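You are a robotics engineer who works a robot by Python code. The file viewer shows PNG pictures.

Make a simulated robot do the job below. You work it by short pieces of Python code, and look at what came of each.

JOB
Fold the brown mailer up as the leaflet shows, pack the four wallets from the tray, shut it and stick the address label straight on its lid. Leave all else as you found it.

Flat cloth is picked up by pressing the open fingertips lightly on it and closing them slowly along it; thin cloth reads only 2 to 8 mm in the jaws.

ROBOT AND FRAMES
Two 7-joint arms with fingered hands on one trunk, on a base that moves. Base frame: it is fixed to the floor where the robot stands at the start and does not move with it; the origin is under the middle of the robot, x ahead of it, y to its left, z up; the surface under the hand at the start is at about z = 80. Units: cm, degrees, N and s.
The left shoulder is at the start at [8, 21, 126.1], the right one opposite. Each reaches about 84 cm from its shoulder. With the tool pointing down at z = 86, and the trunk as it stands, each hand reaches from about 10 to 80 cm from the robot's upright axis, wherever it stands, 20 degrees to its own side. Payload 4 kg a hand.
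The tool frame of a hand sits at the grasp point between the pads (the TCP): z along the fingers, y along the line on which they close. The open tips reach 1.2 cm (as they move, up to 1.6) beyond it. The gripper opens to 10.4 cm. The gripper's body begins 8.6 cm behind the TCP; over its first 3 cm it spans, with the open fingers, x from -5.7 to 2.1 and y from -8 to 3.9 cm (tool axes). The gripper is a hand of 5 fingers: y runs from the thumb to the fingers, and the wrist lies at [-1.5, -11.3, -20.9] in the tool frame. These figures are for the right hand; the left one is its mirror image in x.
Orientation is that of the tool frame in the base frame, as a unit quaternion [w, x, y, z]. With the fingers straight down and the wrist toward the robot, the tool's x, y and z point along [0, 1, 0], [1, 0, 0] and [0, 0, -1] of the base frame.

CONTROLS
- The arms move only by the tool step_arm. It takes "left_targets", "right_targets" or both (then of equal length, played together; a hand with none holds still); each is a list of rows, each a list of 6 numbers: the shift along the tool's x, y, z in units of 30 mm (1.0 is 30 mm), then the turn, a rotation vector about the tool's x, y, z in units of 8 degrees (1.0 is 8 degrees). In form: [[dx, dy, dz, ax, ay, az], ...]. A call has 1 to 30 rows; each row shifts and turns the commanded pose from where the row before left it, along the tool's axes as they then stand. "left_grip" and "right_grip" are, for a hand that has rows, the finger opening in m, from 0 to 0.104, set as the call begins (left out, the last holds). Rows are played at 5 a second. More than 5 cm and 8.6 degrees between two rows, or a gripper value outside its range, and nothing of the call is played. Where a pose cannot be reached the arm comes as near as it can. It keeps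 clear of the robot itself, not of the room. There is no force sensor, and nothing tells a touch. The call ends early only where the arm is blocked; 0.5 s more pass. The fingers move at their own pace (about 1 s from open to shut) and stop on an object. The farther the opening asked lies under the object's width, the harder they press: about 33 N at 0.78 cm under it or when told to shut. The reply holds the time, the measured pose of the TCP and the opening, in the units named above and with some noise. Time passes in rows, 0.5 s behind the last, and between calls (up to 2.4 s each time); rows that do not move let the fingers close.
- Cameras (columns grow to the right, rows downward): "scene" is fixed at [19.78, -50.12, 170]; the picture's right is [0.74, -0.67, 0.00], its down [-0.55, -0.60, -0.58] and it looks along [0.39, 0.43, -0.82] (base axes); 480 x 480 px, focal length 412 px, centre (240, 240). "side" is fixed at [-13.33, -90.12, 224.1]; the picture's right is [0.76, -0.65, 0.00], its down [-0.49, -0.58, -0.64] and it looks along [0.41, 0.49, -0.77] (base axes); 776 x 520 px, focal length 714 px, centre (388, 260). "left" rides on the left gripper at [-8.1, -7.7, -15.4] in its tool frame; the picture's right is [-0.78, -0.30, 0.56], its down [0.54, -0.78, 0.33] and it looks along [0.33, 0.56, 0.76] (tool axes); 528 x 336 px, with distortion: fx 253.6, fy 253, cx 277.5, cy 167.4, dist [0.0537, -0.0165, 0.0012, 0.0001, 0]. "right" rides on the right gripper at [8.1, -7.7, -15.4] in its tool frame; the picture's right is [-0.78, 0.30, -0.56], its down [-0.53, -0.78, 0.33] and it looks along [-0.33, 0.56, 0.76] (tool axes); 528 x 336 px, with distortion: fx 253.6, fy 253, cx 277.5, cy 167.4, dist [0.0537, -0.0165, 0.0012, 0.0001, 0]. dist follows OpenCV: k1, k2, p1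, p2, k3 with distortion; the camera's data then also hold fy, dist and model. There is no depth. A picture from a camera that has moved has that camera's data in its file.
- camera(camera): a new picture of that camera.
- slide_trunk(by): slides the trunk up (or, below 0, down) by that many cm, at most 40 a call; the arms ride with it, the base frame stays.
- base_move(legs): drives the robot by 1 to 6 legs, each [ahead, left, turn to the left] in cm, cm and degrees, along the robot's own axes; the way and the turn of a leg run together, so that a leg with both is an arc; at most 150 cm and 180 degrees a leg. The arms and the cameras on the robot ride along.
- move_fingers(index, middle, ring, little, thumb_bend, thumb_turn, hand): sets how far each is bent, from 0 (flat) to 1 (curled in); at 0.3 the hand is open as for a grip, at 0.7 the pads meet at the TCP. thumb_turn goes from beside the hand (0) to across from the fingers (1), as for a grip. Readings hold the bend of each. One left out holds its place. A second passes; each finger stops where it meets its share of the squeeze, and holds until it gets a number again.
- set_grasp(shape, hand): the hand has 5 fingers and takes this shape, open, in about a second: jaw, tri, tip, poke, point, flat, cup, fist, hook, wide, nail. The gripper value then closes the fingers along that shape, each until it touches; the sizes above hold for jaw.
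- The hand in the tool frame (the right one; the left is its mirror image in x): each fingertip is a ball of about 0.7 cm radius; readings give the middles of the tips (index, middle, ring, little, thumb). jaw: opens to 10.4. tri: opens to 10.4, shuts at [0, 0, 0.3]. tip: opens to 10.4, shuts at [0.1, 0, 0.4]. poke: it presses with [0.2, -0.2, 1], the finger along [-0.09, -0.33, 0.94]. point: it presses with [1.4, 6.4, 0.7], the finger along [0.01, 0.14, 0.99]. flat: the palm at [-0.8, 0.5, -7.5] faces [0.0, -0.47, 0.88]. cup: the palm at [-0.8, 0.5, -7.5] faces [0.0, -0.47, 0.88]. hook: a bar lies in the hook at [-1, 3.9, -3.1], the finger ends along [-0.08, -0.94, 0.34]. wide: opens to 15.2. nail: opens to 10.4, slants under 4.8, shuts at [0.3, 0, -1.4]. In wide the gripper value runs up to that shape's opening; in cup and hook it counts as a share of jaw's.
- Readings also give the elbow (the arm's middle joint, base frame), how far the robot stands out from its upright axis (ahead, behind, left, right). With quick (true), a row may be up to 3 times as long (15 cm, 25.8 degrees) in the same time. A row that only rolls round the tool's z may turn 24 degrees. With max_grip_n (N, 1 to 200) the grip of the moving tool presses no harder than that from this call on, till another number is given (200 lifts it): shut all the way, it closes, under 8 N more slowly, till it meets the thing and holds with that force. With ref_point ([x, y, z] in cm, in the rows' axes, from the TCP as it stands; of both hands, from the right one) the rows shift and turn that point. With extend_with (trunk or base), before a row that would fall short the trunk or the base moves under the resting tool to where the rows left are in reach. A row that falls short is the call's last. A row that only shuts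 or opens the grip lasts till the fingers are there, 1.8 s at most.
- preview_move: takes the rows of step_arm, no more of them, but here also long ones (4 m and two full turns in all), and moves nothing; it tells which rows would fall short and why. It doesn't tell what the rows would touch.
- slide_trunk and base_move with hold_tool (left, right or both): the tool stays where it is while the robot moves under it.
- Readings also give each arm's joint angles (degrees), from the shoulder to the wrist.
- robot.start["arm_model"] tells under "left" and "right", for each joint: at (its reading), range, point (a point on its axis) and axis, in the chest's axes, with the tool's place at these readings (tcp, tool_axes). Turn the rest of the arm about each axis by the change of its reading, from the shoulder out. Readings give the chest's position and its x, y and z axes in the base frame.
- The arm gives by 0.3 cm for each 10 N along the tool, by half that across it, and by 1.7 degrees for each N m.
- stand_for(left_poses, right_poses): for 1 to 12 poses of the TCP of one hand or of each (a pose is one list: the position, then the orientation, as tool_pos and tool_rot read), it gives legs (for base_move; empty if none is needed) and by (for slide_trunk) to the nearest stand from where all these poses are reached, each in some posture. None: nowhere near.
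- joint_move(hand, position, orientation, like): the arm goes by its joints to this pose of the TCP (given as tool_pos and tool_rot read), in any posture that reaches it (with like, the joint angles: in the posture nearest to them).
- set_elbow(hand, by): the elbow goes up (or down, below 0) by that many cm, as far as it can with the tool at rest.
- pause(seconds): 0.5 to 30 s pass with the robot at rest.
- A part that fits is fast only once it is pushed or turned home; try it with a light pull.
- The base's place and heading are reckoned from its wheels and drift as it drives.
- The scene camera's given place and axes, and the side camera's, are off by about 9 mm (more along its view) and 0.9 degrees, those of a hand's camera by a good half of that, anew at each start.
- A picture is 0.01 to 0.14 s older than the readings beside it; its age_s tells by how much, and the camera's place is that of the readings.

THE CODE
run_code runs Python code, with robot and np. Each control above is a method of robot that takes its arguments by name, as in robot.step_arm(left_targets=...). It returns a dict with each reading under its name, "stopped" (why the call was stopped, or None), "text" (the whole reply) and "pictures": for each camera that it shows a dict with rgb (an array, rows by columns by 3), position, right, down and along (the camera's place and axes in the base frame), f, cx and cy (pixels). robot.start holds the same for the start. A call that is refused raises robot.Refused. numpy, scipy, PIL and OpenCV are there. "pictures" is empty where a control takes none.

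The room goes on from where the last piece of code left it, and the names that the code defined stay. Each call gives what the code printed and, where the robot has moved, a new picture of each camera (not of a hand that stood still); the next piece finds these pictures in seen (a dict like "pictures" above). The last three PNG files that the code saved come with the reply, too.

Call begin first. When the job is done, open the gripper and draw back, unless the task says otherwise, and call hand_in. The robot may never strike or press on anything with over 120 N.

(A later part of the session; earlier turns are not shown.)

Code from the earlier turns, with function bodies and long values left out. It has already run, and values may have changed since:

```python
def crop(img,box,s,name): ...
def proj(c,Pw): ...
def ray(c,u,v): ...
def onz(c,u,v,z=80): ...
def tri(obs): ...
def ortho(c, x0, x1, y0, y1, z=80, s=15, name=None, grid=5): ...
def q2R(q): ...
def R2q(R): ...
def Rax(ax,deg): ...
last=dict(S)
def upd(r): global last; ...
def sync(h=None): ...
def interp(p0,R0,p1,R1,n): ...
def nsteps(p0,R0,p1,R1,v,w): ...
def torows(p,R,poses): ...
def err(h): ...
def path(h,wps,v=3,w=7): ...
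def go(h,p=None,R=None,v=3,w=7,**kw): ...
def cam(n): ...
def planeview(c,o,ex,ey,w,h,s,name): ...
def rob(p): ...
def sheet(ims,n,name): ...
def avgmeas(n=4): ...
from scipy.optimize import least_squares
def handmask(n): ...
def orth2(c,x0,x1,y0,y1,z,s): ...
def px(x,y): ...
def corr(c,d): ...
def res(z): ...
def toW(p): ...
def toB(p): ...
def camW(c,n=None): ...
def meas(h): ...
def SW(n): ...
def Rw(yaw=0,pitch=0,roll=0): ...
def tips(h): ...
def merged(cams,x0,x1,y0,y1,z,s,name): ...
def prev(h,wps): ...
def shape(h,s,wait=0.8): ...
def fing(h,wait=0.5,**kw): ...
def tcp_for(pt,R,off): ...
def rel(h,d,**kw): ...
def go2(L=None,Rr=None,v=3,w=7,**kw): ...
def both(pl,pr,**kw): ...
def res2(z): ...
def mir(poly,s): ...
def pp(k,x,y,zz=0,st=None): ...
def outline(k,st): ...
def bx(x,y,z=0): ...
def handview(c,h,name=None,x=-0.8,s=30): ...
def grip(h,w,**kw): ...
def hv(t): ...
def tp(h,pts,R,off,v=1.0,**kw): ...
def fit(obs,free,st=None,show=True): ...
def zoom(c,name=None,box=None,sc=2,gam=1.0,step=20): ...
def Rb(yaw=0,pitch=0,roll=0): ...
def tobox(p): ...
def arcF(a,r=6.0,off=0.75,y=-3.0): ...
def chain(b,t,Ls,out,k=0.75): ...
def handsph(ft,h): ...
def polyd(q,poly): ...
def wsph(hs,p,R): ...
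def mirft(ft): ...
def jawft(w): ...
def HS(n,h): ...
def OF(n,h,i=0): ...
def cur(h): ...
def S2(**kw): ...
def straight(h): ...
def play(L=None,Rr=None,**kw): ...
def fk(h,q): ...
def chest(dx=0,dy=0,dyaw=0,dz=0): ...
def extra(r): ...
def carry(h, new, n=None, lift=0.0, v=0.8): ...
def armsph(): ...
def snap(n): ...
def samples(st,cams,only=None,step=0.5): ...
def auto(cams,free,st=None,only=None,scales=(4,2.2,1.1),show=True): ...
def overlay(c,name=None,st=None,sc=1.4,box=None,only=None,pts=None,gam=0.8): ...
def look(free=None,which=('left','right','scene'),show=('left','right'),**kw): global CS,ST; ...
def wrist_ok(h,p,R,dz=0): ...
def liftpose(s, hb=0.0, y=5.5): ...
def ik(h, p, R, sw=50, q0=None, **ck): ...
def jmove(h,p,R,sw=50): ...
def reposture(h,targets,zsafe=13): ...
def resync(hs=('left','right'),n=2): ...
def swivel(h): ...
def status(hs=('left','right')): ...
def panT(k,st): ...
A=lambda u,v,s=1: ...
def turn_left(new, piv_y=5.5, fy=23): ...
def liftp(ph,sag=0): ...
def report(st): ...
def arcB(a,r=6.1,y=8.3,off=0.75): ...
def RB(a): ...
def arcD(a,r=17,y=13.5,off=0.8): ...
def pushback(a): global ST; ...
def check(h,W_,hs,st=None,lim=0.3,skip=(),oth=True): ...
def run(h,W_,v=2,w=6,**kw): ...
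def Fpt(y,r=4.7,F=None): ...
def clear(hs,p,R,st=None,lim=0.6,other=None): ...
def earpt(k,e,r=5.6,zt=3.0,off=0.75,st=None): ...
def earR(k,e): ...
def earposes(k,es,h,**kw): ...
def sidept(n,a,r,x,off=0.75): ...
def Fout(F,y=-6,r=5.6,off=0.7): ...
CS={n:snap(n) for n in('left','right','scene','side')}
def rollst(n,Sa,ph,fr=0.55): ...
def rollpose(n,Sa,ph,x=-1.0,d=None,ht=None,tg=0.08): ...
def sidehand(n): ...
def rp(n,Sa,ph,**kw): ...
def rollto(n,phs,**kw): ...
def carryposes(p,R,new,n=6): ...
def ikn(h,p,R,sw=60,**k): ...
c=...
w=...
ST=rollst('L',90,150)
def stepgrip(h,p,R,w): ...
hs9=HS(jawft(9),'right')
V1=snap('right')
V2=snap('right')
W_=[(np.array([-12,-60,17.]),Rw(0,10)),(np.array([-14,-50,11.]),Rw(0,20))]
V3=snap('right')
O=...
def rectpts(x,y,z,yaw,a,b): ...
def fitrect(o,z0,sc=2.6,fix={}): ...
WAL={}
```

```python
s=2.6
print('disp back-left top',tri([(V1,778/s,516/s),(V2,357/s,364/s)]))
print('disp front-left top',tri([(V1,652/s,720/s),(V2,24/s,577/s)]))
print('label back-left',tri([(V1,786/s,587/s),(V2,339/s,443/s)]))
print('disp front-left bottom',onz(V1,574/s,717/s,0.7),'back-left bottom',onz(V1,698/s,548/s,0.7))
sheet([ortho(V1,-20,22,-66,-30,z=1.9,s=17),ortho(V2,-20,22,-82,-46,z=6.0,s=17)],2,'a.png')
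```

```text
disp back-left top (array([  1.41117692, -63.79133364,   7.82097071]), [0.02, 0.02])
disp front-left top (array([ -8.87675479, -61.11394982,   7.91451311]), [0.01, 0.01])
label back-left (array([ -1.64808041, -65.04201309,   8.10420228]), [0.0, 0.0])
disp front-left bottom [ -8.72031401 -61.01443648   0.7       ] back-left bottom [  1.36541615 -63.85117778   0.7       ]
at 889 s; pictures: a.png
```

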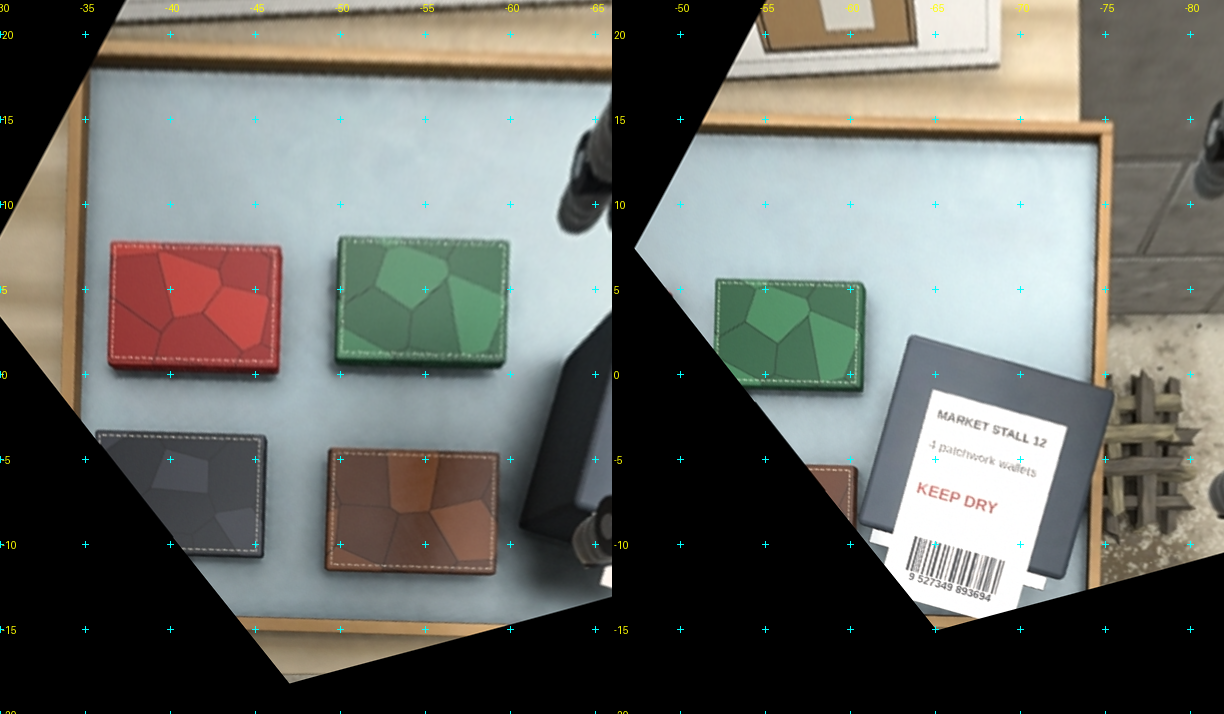

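```python
hs86=HS(jawft(8.6),'right')
def wpose(n,z=1.95):
    w=WAL[n];return np.array([w['x'],w['y'],z])+Rax('z',w['yaw'])@[0,0.35,0],Rw(w['yaw'])
grip('right',8.6)
p,R=wpose('black')
print(prev('right',[(p+[0,0,10],R),(p,R)]))
go('right',p+[0,0,10],R,v=2,w=4);status(['right']);resync(['right'])
go('right',p+[0,0,3],R,v=1.5);robot.pause(seconds=0.5);c=snap('right');status(['right'])
w=WAL['black'];overlay(c,'a.png',sc=2.4,pts=rectpts(*[w[k] for k in['x','y','z','yaw','a','b']]));print(np.round(tips('right'),2))
for z in(1.45,2.9,4.3,5.7):print(z,clear(hs86,bx(0.4,0.35,z),Rb(0),ST,1.2))
```

```text
right hand would fall short: row 1 (row 1: the arm would meet the robot's body; short by 4.8 cm and 8.0 degrees; another posture of the arm reaches the last pose; with extend_with the robot looks for a place from which the rows are in reach)
NOTE ["right hand out of reach, approached as far as the arm can: row 5 (row 5: the arm would meet the robot's body; short by 0.9 cm and 2.0 degrees)"]
STOPPED None
right box [-16.3  -28.03  11.54] err [-2.43 -3.36 -0.41] 7.1 w 8.67 J [74, 103, -132, 113, 16, -27, 98] elb [-40. -59.  51.] sw 127
Traceback (most recent call last):
  File "code136", line 8, in <module>
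    go('right',p+[0,0,10],R,v=2,w=4);status(['right']);resync(['right'])
    ~~^^^^^^^^^^^^^^^^^^^^^^^^^^^^^^
  File "code3", line 59, in go
    return play(L=ps,**kw) if h=='left' else play(Rr=ps,**kw)
                                             ~~~~^^^^^^^^^^^^
  File "code37", line 21, in play
    raise RuntimeError('move ended early')
RuntimeError: move ended early
at 891 s; pictures: scene, right, side
```

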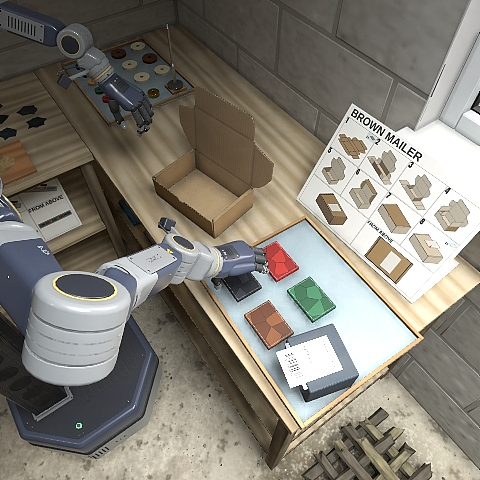

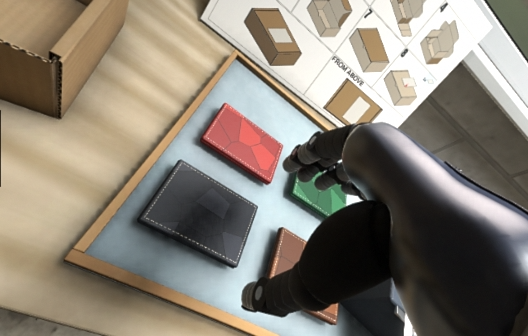

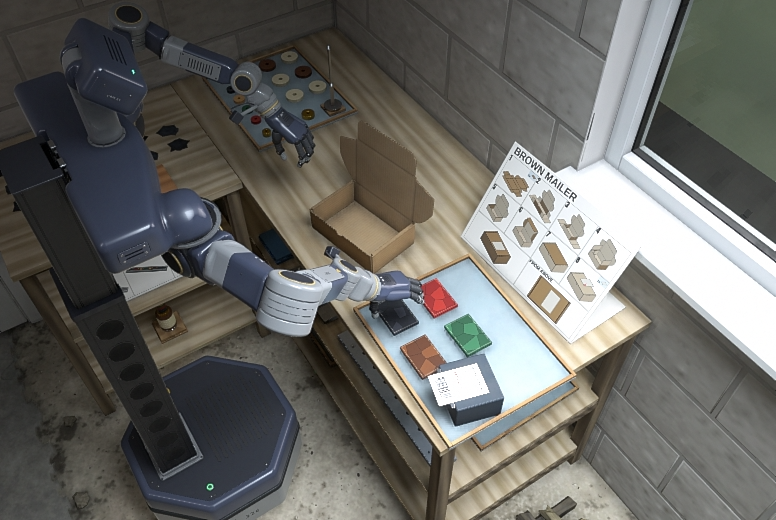

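```python
r=upd(robot.set_elbow(hand='right',by=-26));print(extra(r));resync(['right']);status(['right'])
p,R=wpose('black')
print(prev('right',[(p+[0,0,10],R),(p,R)]))
```

```text
[]
right box [-16.17 -28.02  11.54] err [ 0. -0.  0.] 0.0 w 8.67 J [96, 53, -97, 113, 38, -57, 22] elb [-51. -55.  26.] sw 60
every row is in reach
at 894 s; pictures: scene, side
```

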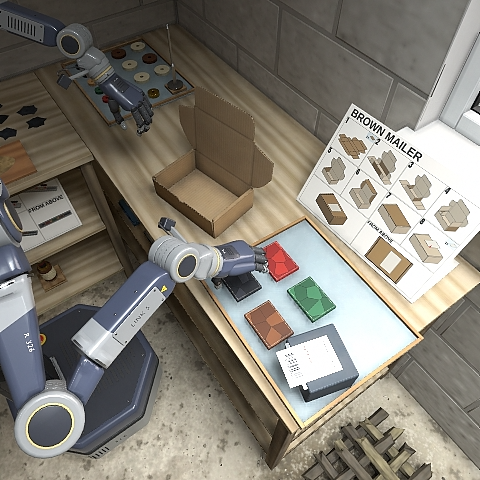

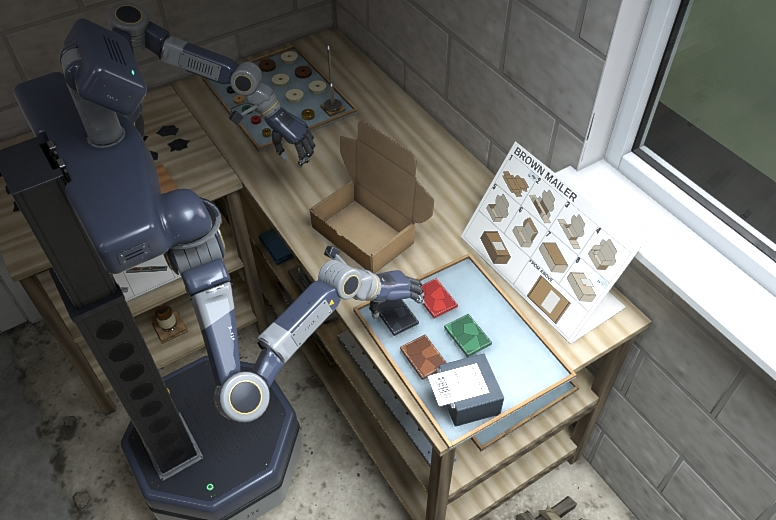

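```python
def mv(h,W_,v=2,w=5,**kw):
    t=prev(h,W_);assert 'every' in t,t
    return run(h,W_,v,w,**kw)
mv('right',[(p+[0,0,10],R)],2,4);status(['right']);resync(['right'])
mv('right',[(p+[0,0,2.2],R)],1.5);robot.pause(seconds=0.5);c=snap('right');status(['right'])
w=WAL['black'];overlay(c,'a.png',sc=2.4,pts=rectpts(*[w[k] for k in['x','y','z','yaw','a','b']]));print(np.round(tips('right'),2))
for z in(1.45,2.9,4.3,5.7):print(z,clear(hs86,bx(0.4,0.35,z),Rb(0),ST,1.2))
```

```text
right box [-13.32 -25.22  11.95] err [-0.15  0.04  0.  ] 0.4 w 8.67 J [80, 56, -90, 109, 40, -68, 29] elb [-44. -56.  26.] sw 61
right box [-13.17 -25.57   4.18] err [ 0.07 -0.27  0.03] 0.4 w 8.67 J [83, 48, -98, 101, 31, -58, 28] elb [-46. -54.  24.] sw 59
[[ -1.98 -39.95   3.71]
 [ -1.84 -41.72   3.8 ]
 [ -2.03 -43.36   4.15]
 [ -2.04 -44.89   5.79]
 [-12.08 -40.32   3.91]]
1.45 ['bot:mid3 0.2', 'B:mid1 0.5', 'table:mid3 0.4']
2.9 ['B:mid1 0.6', 'lid:mid1 0.7']
4.3 ['B:mid2 0.7', 'lid:mid1 0.7']
5.7 ['B:mid2 0.8', 'lid:mid1 0.7']
at 899 s; pictures: scene, right, side, a.png
```

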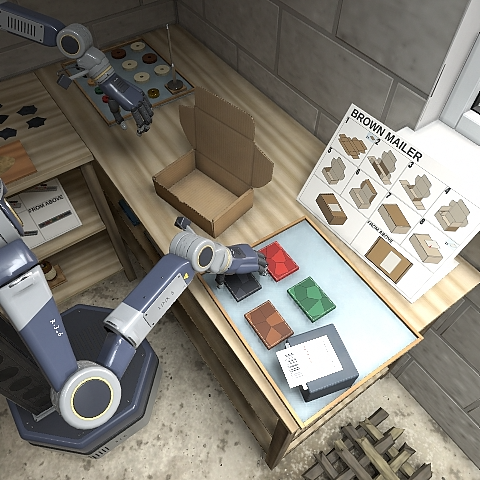

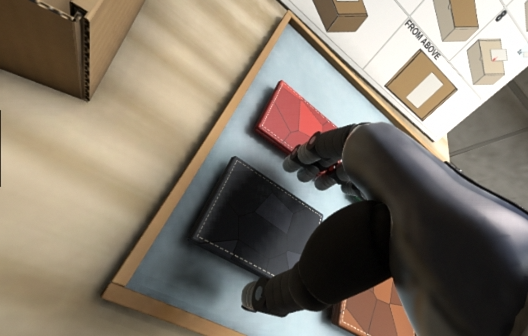

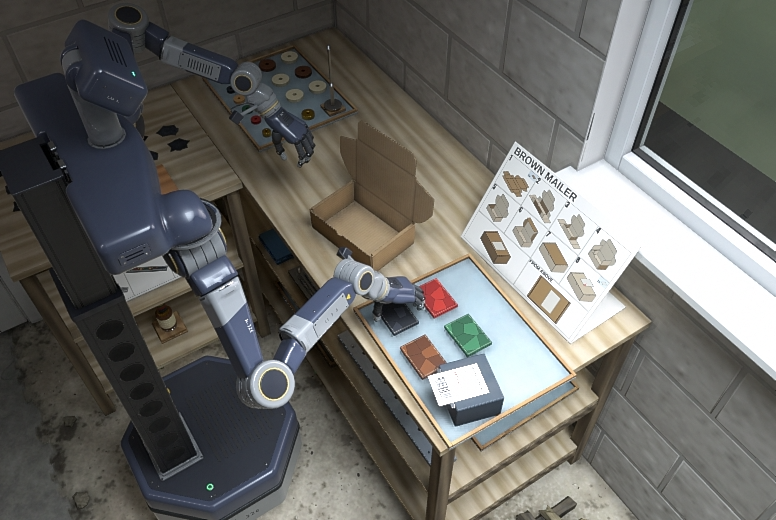

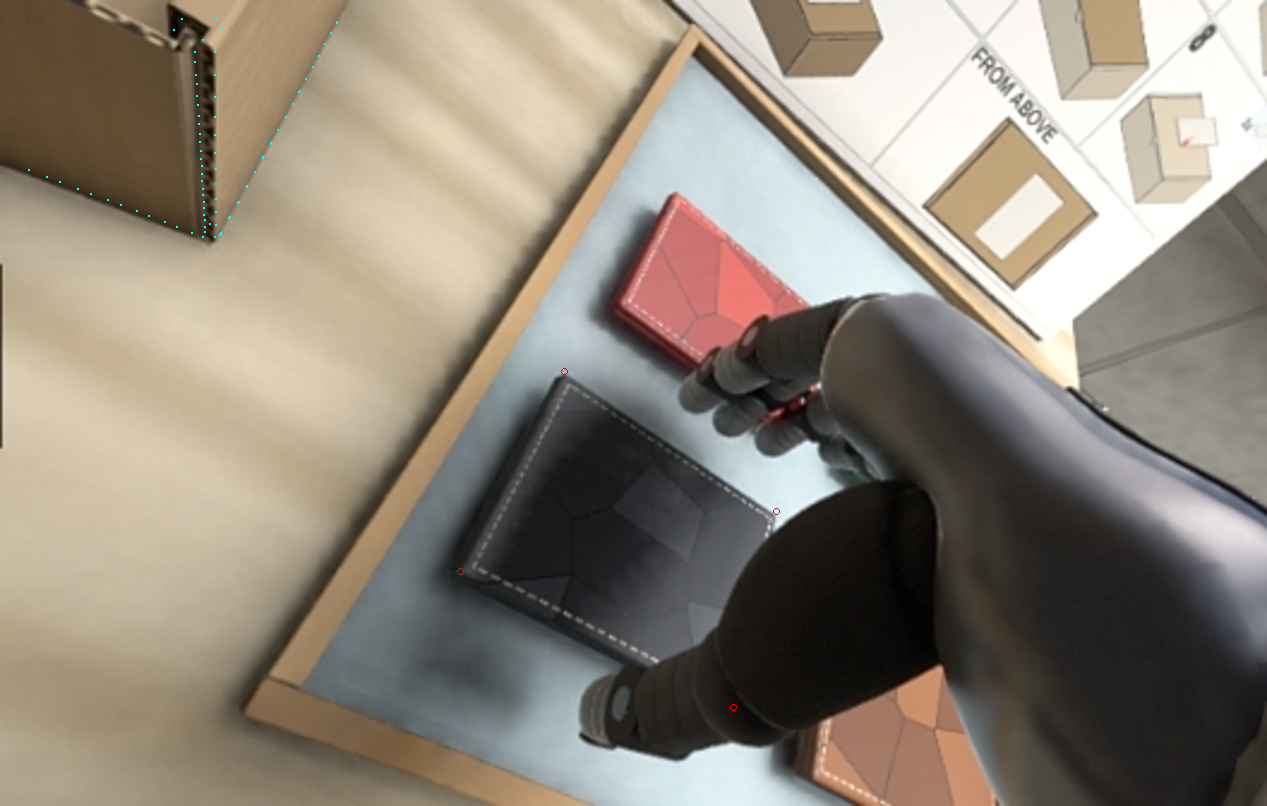

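```python
def pick(n,z=1.85):
    p,R=wpose(n,z)
    mv('right',[(p+[0,0,2.2],R)],1.5);robot.pause(seconds=0.5);resync(['right']);go('right',p+[0,0,2.0],R);go('right',p,R,v=0.6)
    print('down',err('right'),np.round(tips('right')[:,2],2))
    grip('right',5.5,max_grip_n=15);upd(robot.pause(seconds=0.6));print('w',last['right_grip_width'],err('right'),np.round(tips('right'),2).tolist())
    rel('right',[0,0,3],v=0.8);print('w',last['right_grip_width'])
    rel('right',[0,0,7.5],v=2);print('w',last['right_grip_width'])
pick('black')
c=snap('right');sheet([zoom(c,sc=1.6),zoom(snap('left'),sc=1.6)],2,'a.png')
```

```text
down (array([-0.06,  0.15, -0.04]), 0.2) [1.35 1.45 1.8  3.43 1.53]
w 6.65 (array([ 0.04,  0.08, -0.08]), 0.4) [[-2.97, -39.58, 1.42], [-2.9, -41.25, 1.42], [-2.96, -42.98, 1.7], [-3.2, -44.41, 2.81], [-11.05, -39.86, 1.45]]
w 6.65
w 6.65
at 907 s; pictures: scene, right, side, a.png
```

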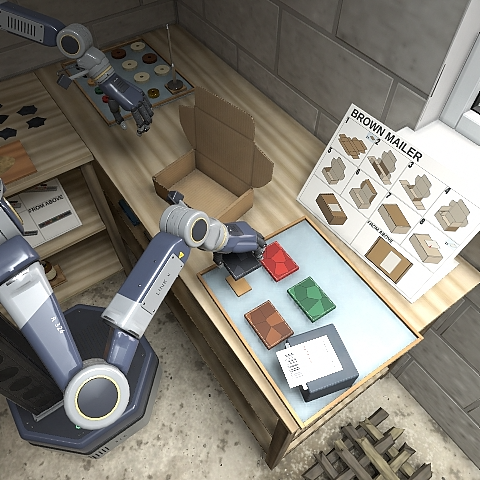

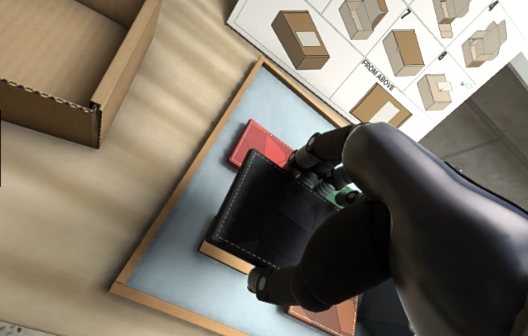

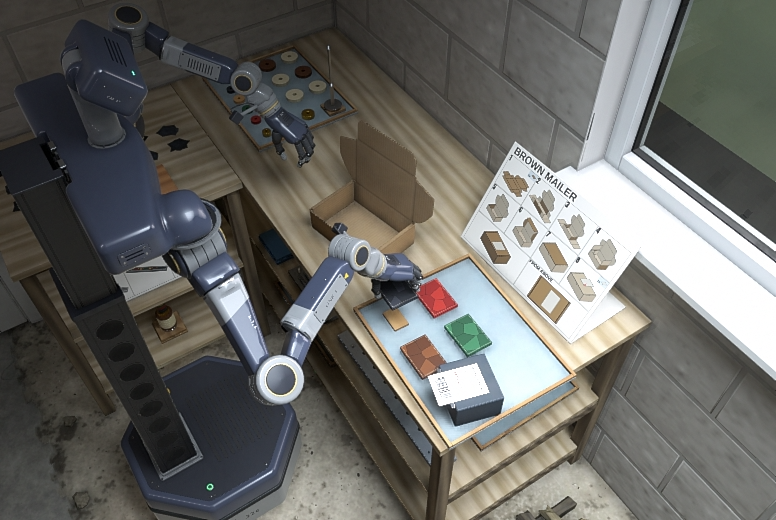

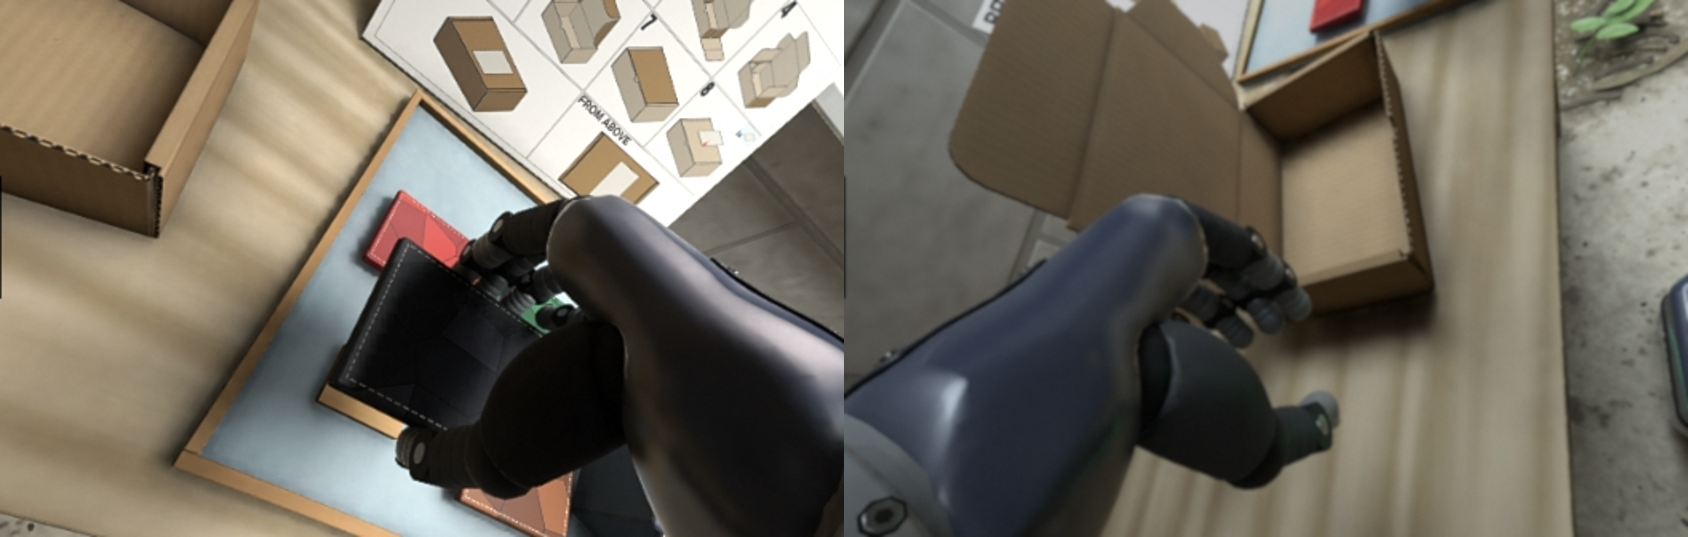

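```python
hs7=HS(jawft(7),'right')
W_=[(bx(-3,-17,13),Rb(0)),(bx(-0.1,0.35,12),Rb(0))]
assert check('right',W_,hs7)==0
run('right',W_,2.5,5);robot.pause(seconds=0.5);status(['right'])
look(['x','y','yaw'],which=('left','right'),show=(),scales=(2.2,1.1))
sheet([overlay(CS['right'],sc=1.6),zoom(CS['left'],box=(160,0,400,150),sc=3.5,gam=0.7)],2,'a.png')
```

```text
right box [-0.29  0.82 11.75] err [-0.29  0.41 -0.25] 0.3 w 6.64 J [24, 60, -80, 89, 31, -73, 51] elb [-24. -43.  28.] sw 62
{'x': 0.08, 'y': -12.16, 'yaw': 13.0} n [684, 539] score 726
at 911 s; pictures: scene, right, side, a.png
```

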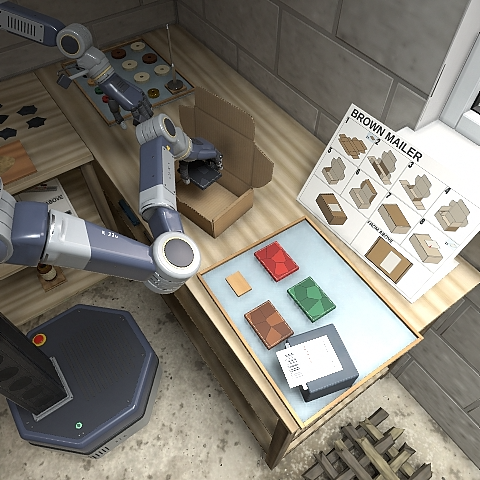

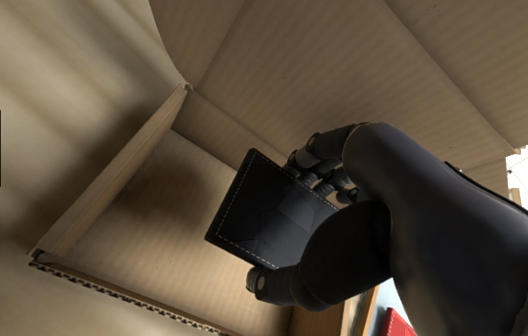

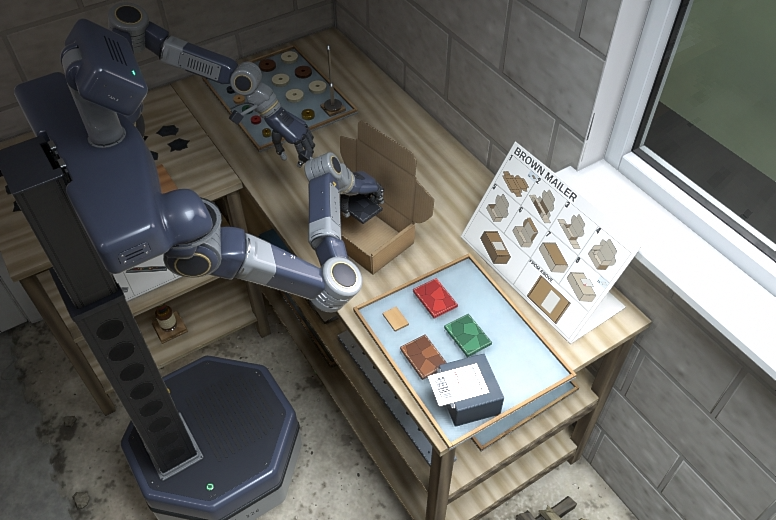

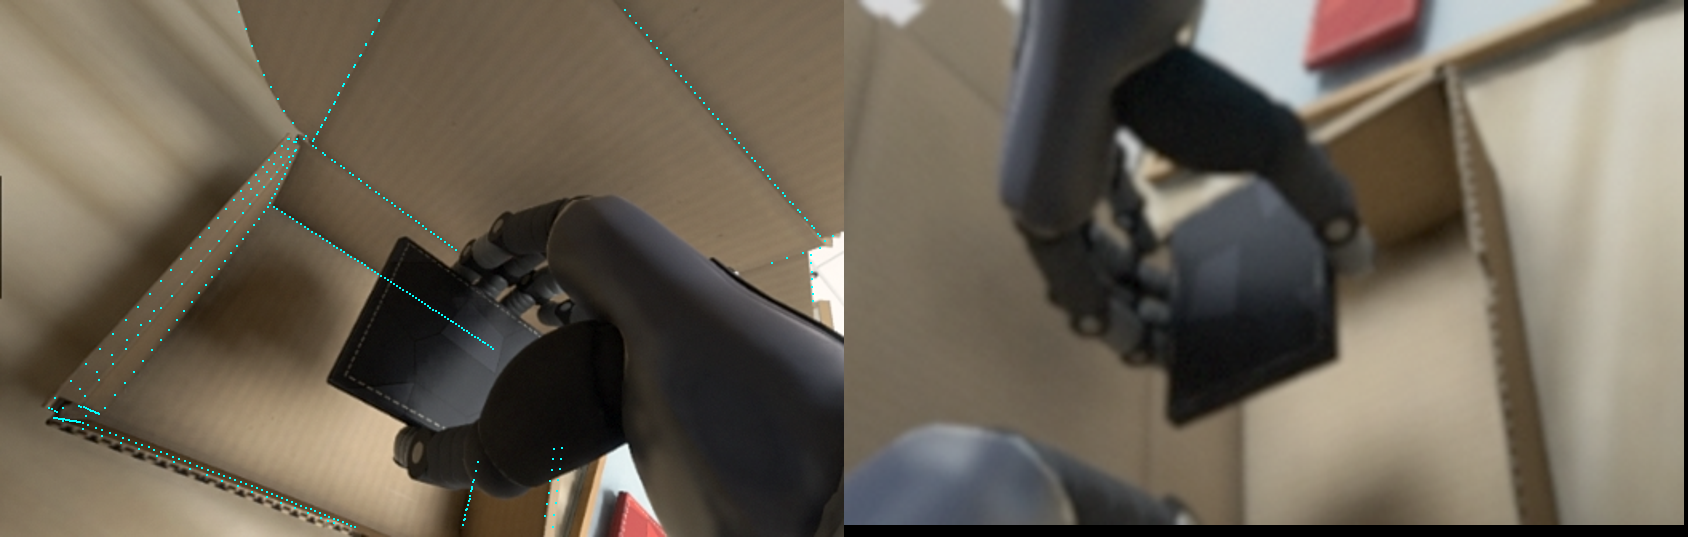

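```python
def place(z,pos=(-0.1,0.35)):
    resync(['right']);R=Rb(0)
    mv('right',[(bx(*pos,z+2.0),R)],1.5);robot.pause(seconds=0.5);resync(['right']);go('right',bx(*pos,z+1.7),R);go('right',bx(*pos,z),R,v=0.5)
    print('down',err('right'),np.round(tobox(tips('right')),2).tolist())
    grip('right',7.4);grip('right',8.4);upd(robot.pause(seconds=0.5))
    go('right',bx(*pos,z+2.5),R,v=1);go('right',bx(pos[0]-0.3,pos[1],12),R,v=2.2)
place(1.15);robot.pause(seconds=0.5)
look(None,show=())
sheet([overlay(CS['right'],sc=1.6,pts=[bx(x,y,1.05) for x in(-3.6,3.4) for y in(-4.93,4.93)]),zoom(CS['left'],box=(160,40,400,190),sc=3.5,gam=0.7)],2,'a.png')
```

```text
down (array([0.1 , 0.07, 0.32]), 0.2) [[4.03, 0.98, 1.11], [4.08, -0.56, 1.04], [4.1, -2.29, 1.5], [4.24, -3.83, 2.64], [-4.08, 0.53, 1.13]]
at 923 s; pictures: scene, right, side, a.png
```

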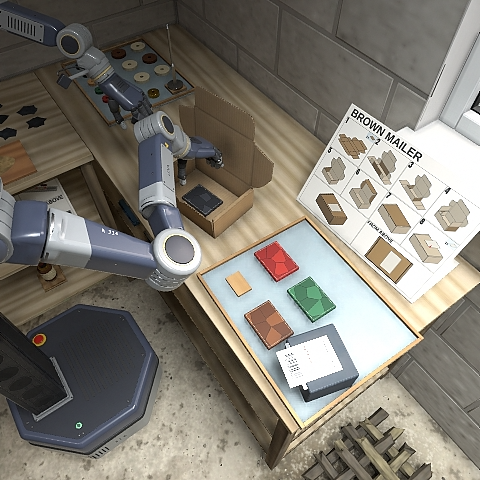

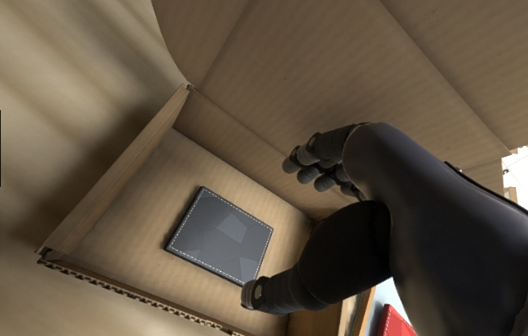

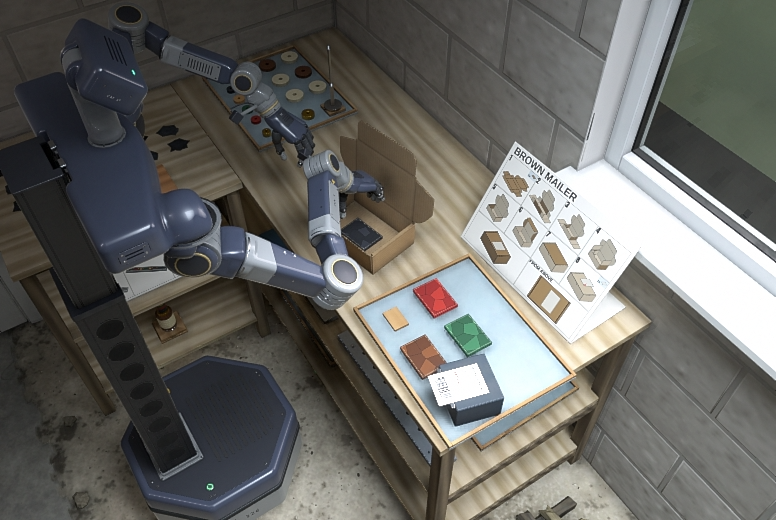

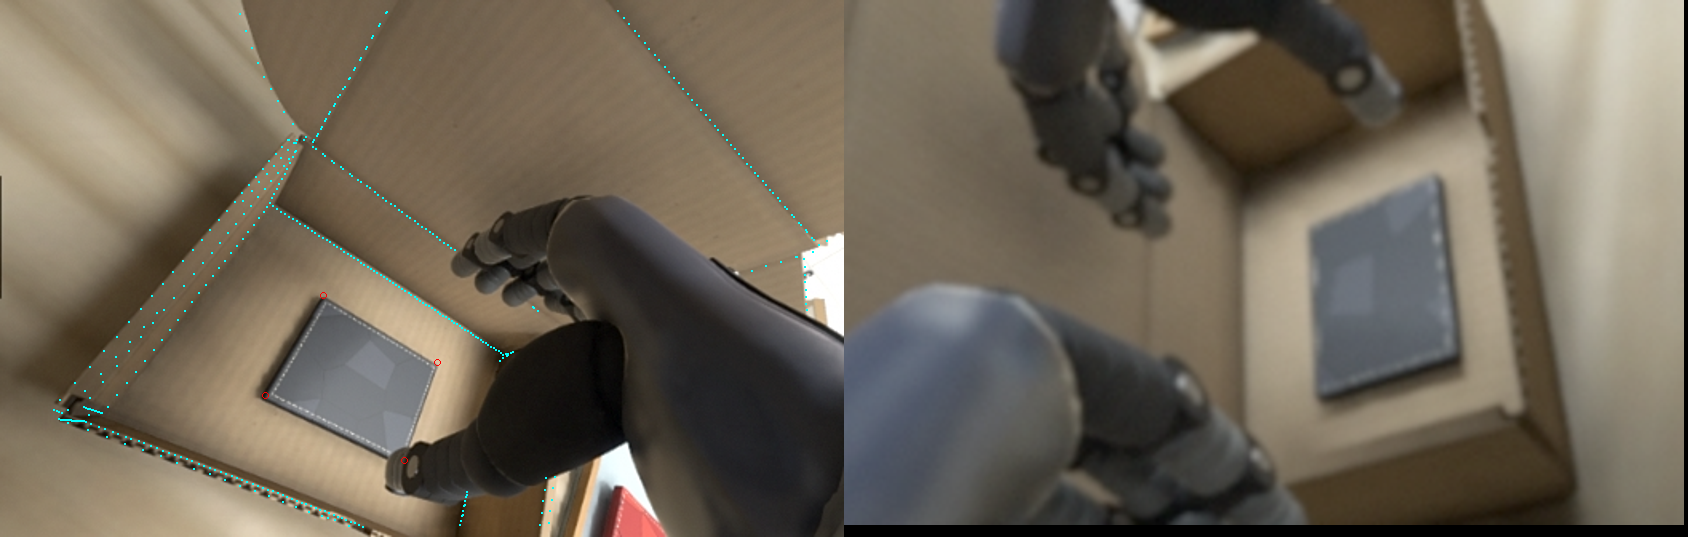

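```python
def fetch(n,zp):
    grip('right',8.6);p,R=wpose(n)
    W_=[(bx(-3,-17,13),Rb(0)),(p+[0,0,10.5],R)]
    assert check('right',W_,hs86)==0
    run('right',W_,3,5);status(['right'])
    pick(n,2.0)
    assert 6.2<last['right_grip_width']<7.3
    W_=[(bx(-3,-17,13),Rb(0)),(bx(-0.1,0.35,12),Rb(0))]
    assert check('right',W_,hs7)==0
    run('right',W_,2.5,5);robot.pause(seconds=0.5);c=snap('right');print(last['right_grip_width'])
    return c
c=fetch('red',1.9);zoom(c,'a.png',sc=1.6)
```

```text
right box [ -2.73 -28.81  12.78] err [-0.14  0.2   0.33] 0.2 w 8.71 J [59, 62, -78, 84, 46, -64, 26] elb [-34. -54.  29.] sw 63
down (array([-0.19,  0.18, -0.12]), 0.2) [1.4  1.45 1.76 3.44 1.6 ]
w 6.74 (array([-0.19,  0.17, -0.11]), 0.2) [[7.94, -40.32, 1.55], [7.96, -42.1, 1.56], [7.91, -43.66, 1.82], [7.6, -45.31, 3.18], [-0.19, -40.69, 1.61]]
w 6.74
w 6.74
6.73
at 940 s; pictures: scene, right, side, a.png
```

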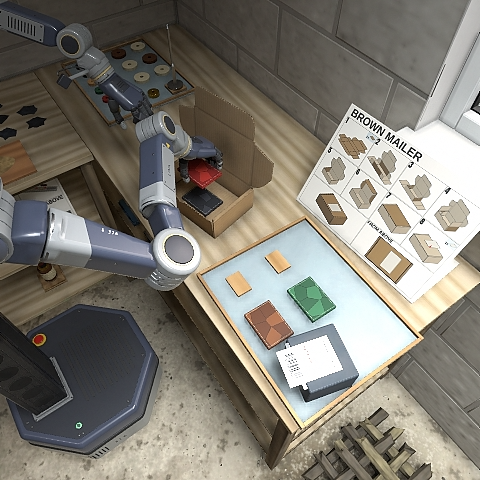

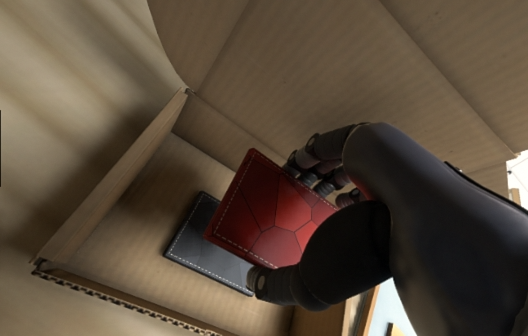

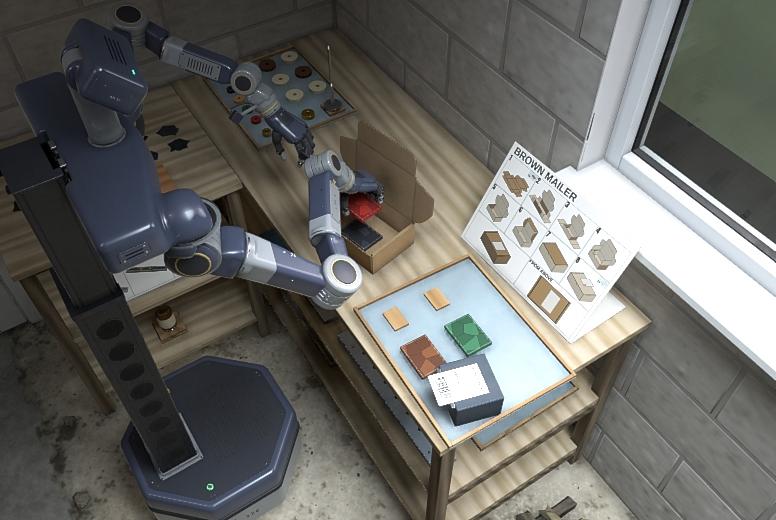

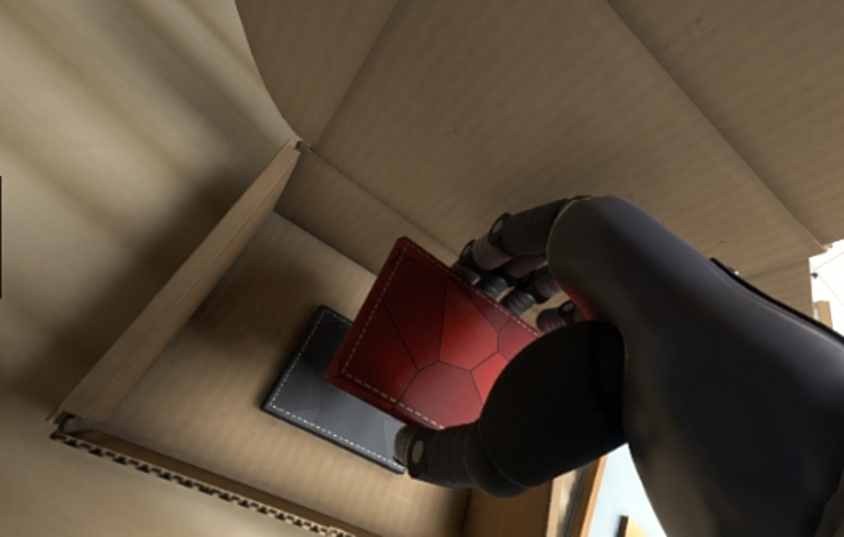

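```python
place(1.9);robot.pause(seconds=0.5);c1=snap('right')
c=fetch('green',0);sheet([zoom(c1,sc=1.5),zoom(c,sc=1.5)],2,'a.png')
```

```text
down (array([0.03, 0.07, 0.15]), 0.4) [[4.04, 1.07, 1.7], [4.1, -0.71, 1.7], [4.1, -2.29, 2.0], [3.83, -3.93, 3.33], [-4.13, 0.44, 1.83]]
right box [ -5.19 -42.38  12.62] err [ 0.17 -0.27  0.17] 0.5 w 8.79 J [65, 66, -74, 67, 62, -57, -1] elb [-37. -57.  31.] sw 63
down (array([ 0.06,  0.  , -0.09]), 0.1) [1.58 1.59 1.95 3.38 1.64]
w 6.78 (array([ 0.03, -0.03, -0.09]), 0.1) [[8.5, -53.88, 1.5], [8.47, -55.6, 1.45], [8.47, -57.14, 1.86], [7.78, -58.56, 2.91], [0.26, -54.2, 1.66]]
w 6.78
w 6.78
6.75
at 970 s; pictures: scene, right, side, a.png
```

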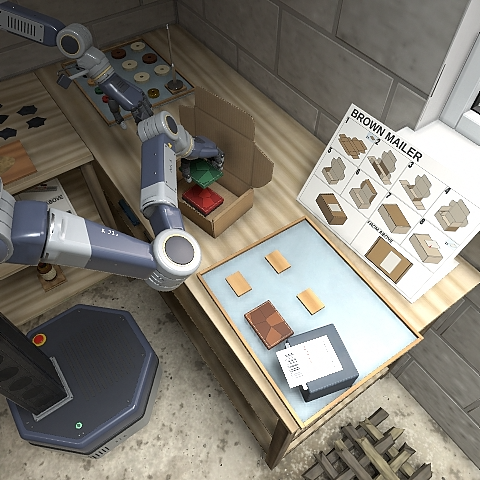

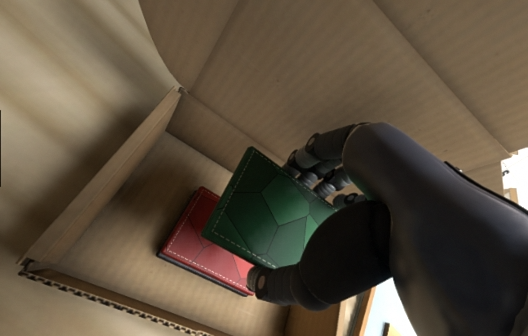

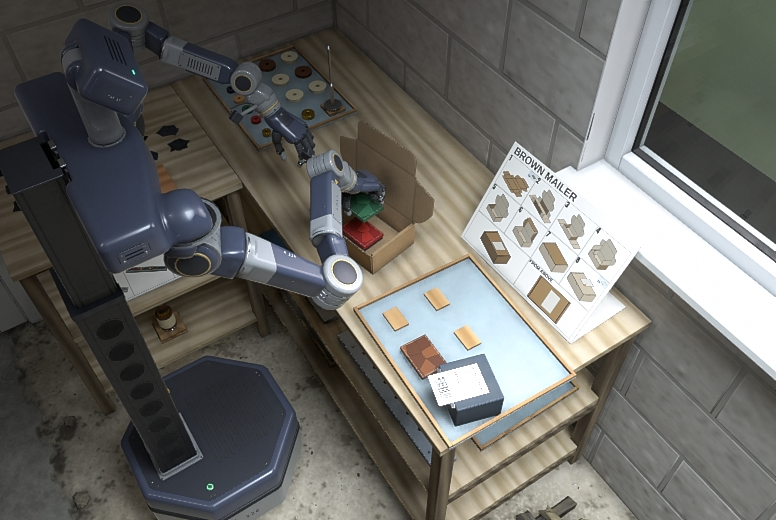

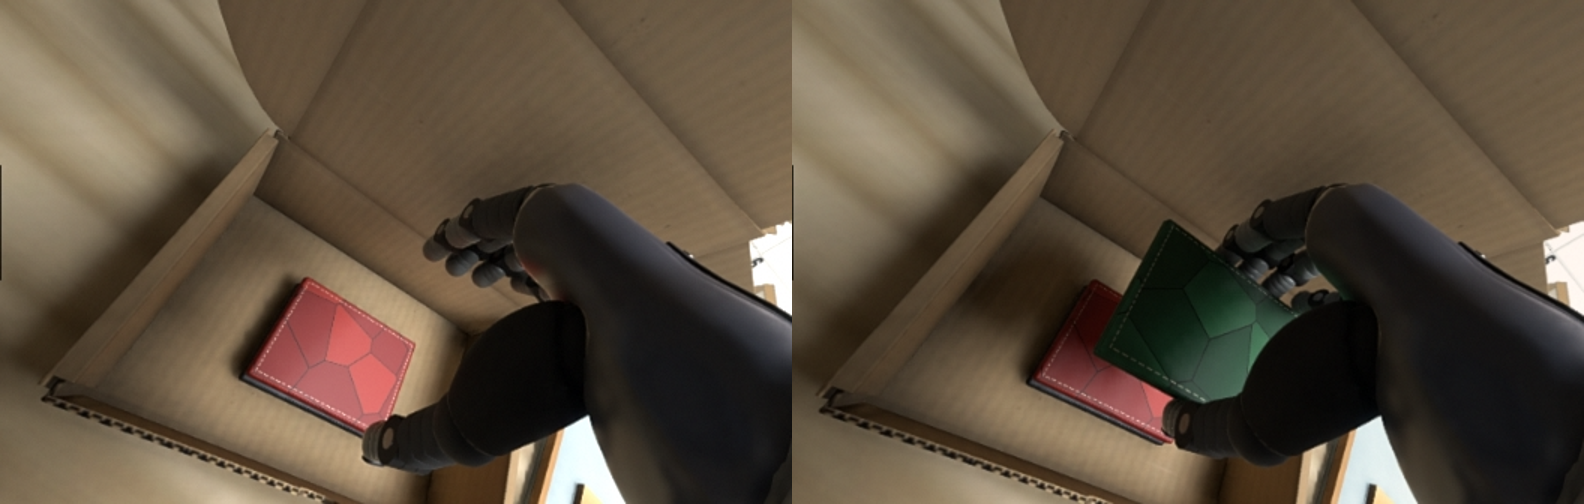

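```python
place(2.85);robot.pause(seconds=0.5);c1=snap('right')
c=fetch('brown',0);sheet([zoom(c1,sc=1.5),zoom(c,sc=1.5)],2,'a.png')
```

```text
down (array([ 0.  , -0.14,  0.13]), 0.7) [[3.98, 0.83, 2.62], [4.0, -0.89, 2.57], [4.04, -2.43, 2.99], [3.53, -3.97, 4.1], [-4.21, 0.21, 2.63]]
right box [-16.73 -39.29  12.48] err [ 0.57 -0.38  0.03] 0.8 w 8.76 J [91, 61, -83, 94, 60, -60, 2] elb [-49. -58.  28.] sw 64
down (array([ 0.04,  0.27, -0.08]), 0.2) [1.56 1.54 1.93 3.29 1.59]
w 6.66 (array([ 0.03,  0.25, -0.06]), 0.2) [[-3.84, -53.14, 1.55], [-3.85, -54.76, 1.58], [-3.93, -56.53, 1.96], [-4.45, -57.92, 3.24], [-12.12, -53.4, 1.64]]
w 6.66
w 6.68
6.7
at 1001 s; pictures: scene, right, side, a.png
```

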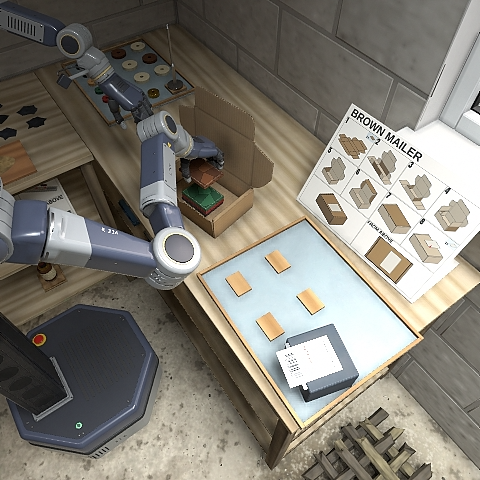

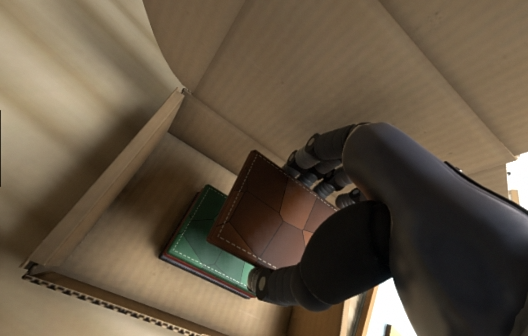

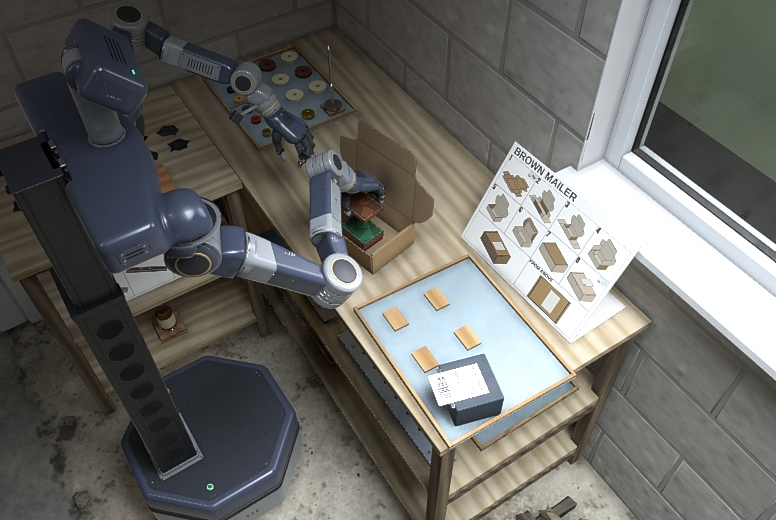

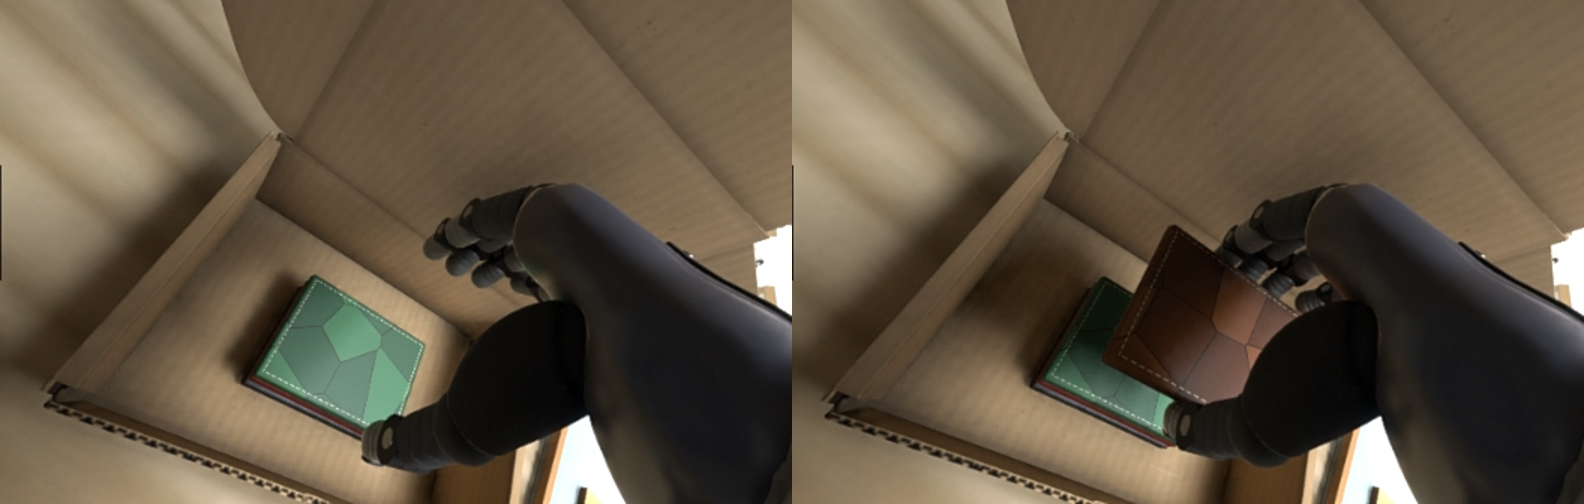

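```python
place(3.8);robot.pause(seconds=0.5)
look(['x','y','yaw','F','B'],which=('left','right'),show=(),scales=(2.2,1.1));c1=CS['right']
W_=[(bx(-5,-17,15),Rb(0)),(np.array([2,-50,15.]),Rw(0,25))]
assert check('right',W_,hs86)==0
run('right',W_,3,5,max_grip_n=200);robot.pause(seconds=0.5);V4=snap('right');status()
sheet([overlay(c1,sc=1.6)],1,'a.png');zoom(V4,'b.png',sc=3)
```

```text
down (array([-0.07, -0.05,  0.26]), 0.4) [[3.96, 0.97, 3.64], [3.97, -0.74, 3.65], [4.0, -2.35, 4.03], [3.5, -3.99, 5.37], [-4.3, 0.28, 3.77]]
{'x': 0.1, 'y': -12.2, 'yaw': 12.8, 'F': 88.7, 'B': 87.6} n [709, 545] score 814
left box [-5.13 19.87 18.22] err [ 0.13 -0.35 -0.06] 0.0 w 3.63 J [58, 100, -107, 103, 113, -36, -26] elb [-34.  37.  49.] sw 109
right box [ -6.29 -37.57  15.16] err [ 0.28 -0.24  0.16] 0.6 w 8.53 J [85, 53, -83, 92, 48, -35, 5] elb [-47. -55.  25.] sw 57
at 1016 s; pictures: scene, right, side, a.png, b.png
```

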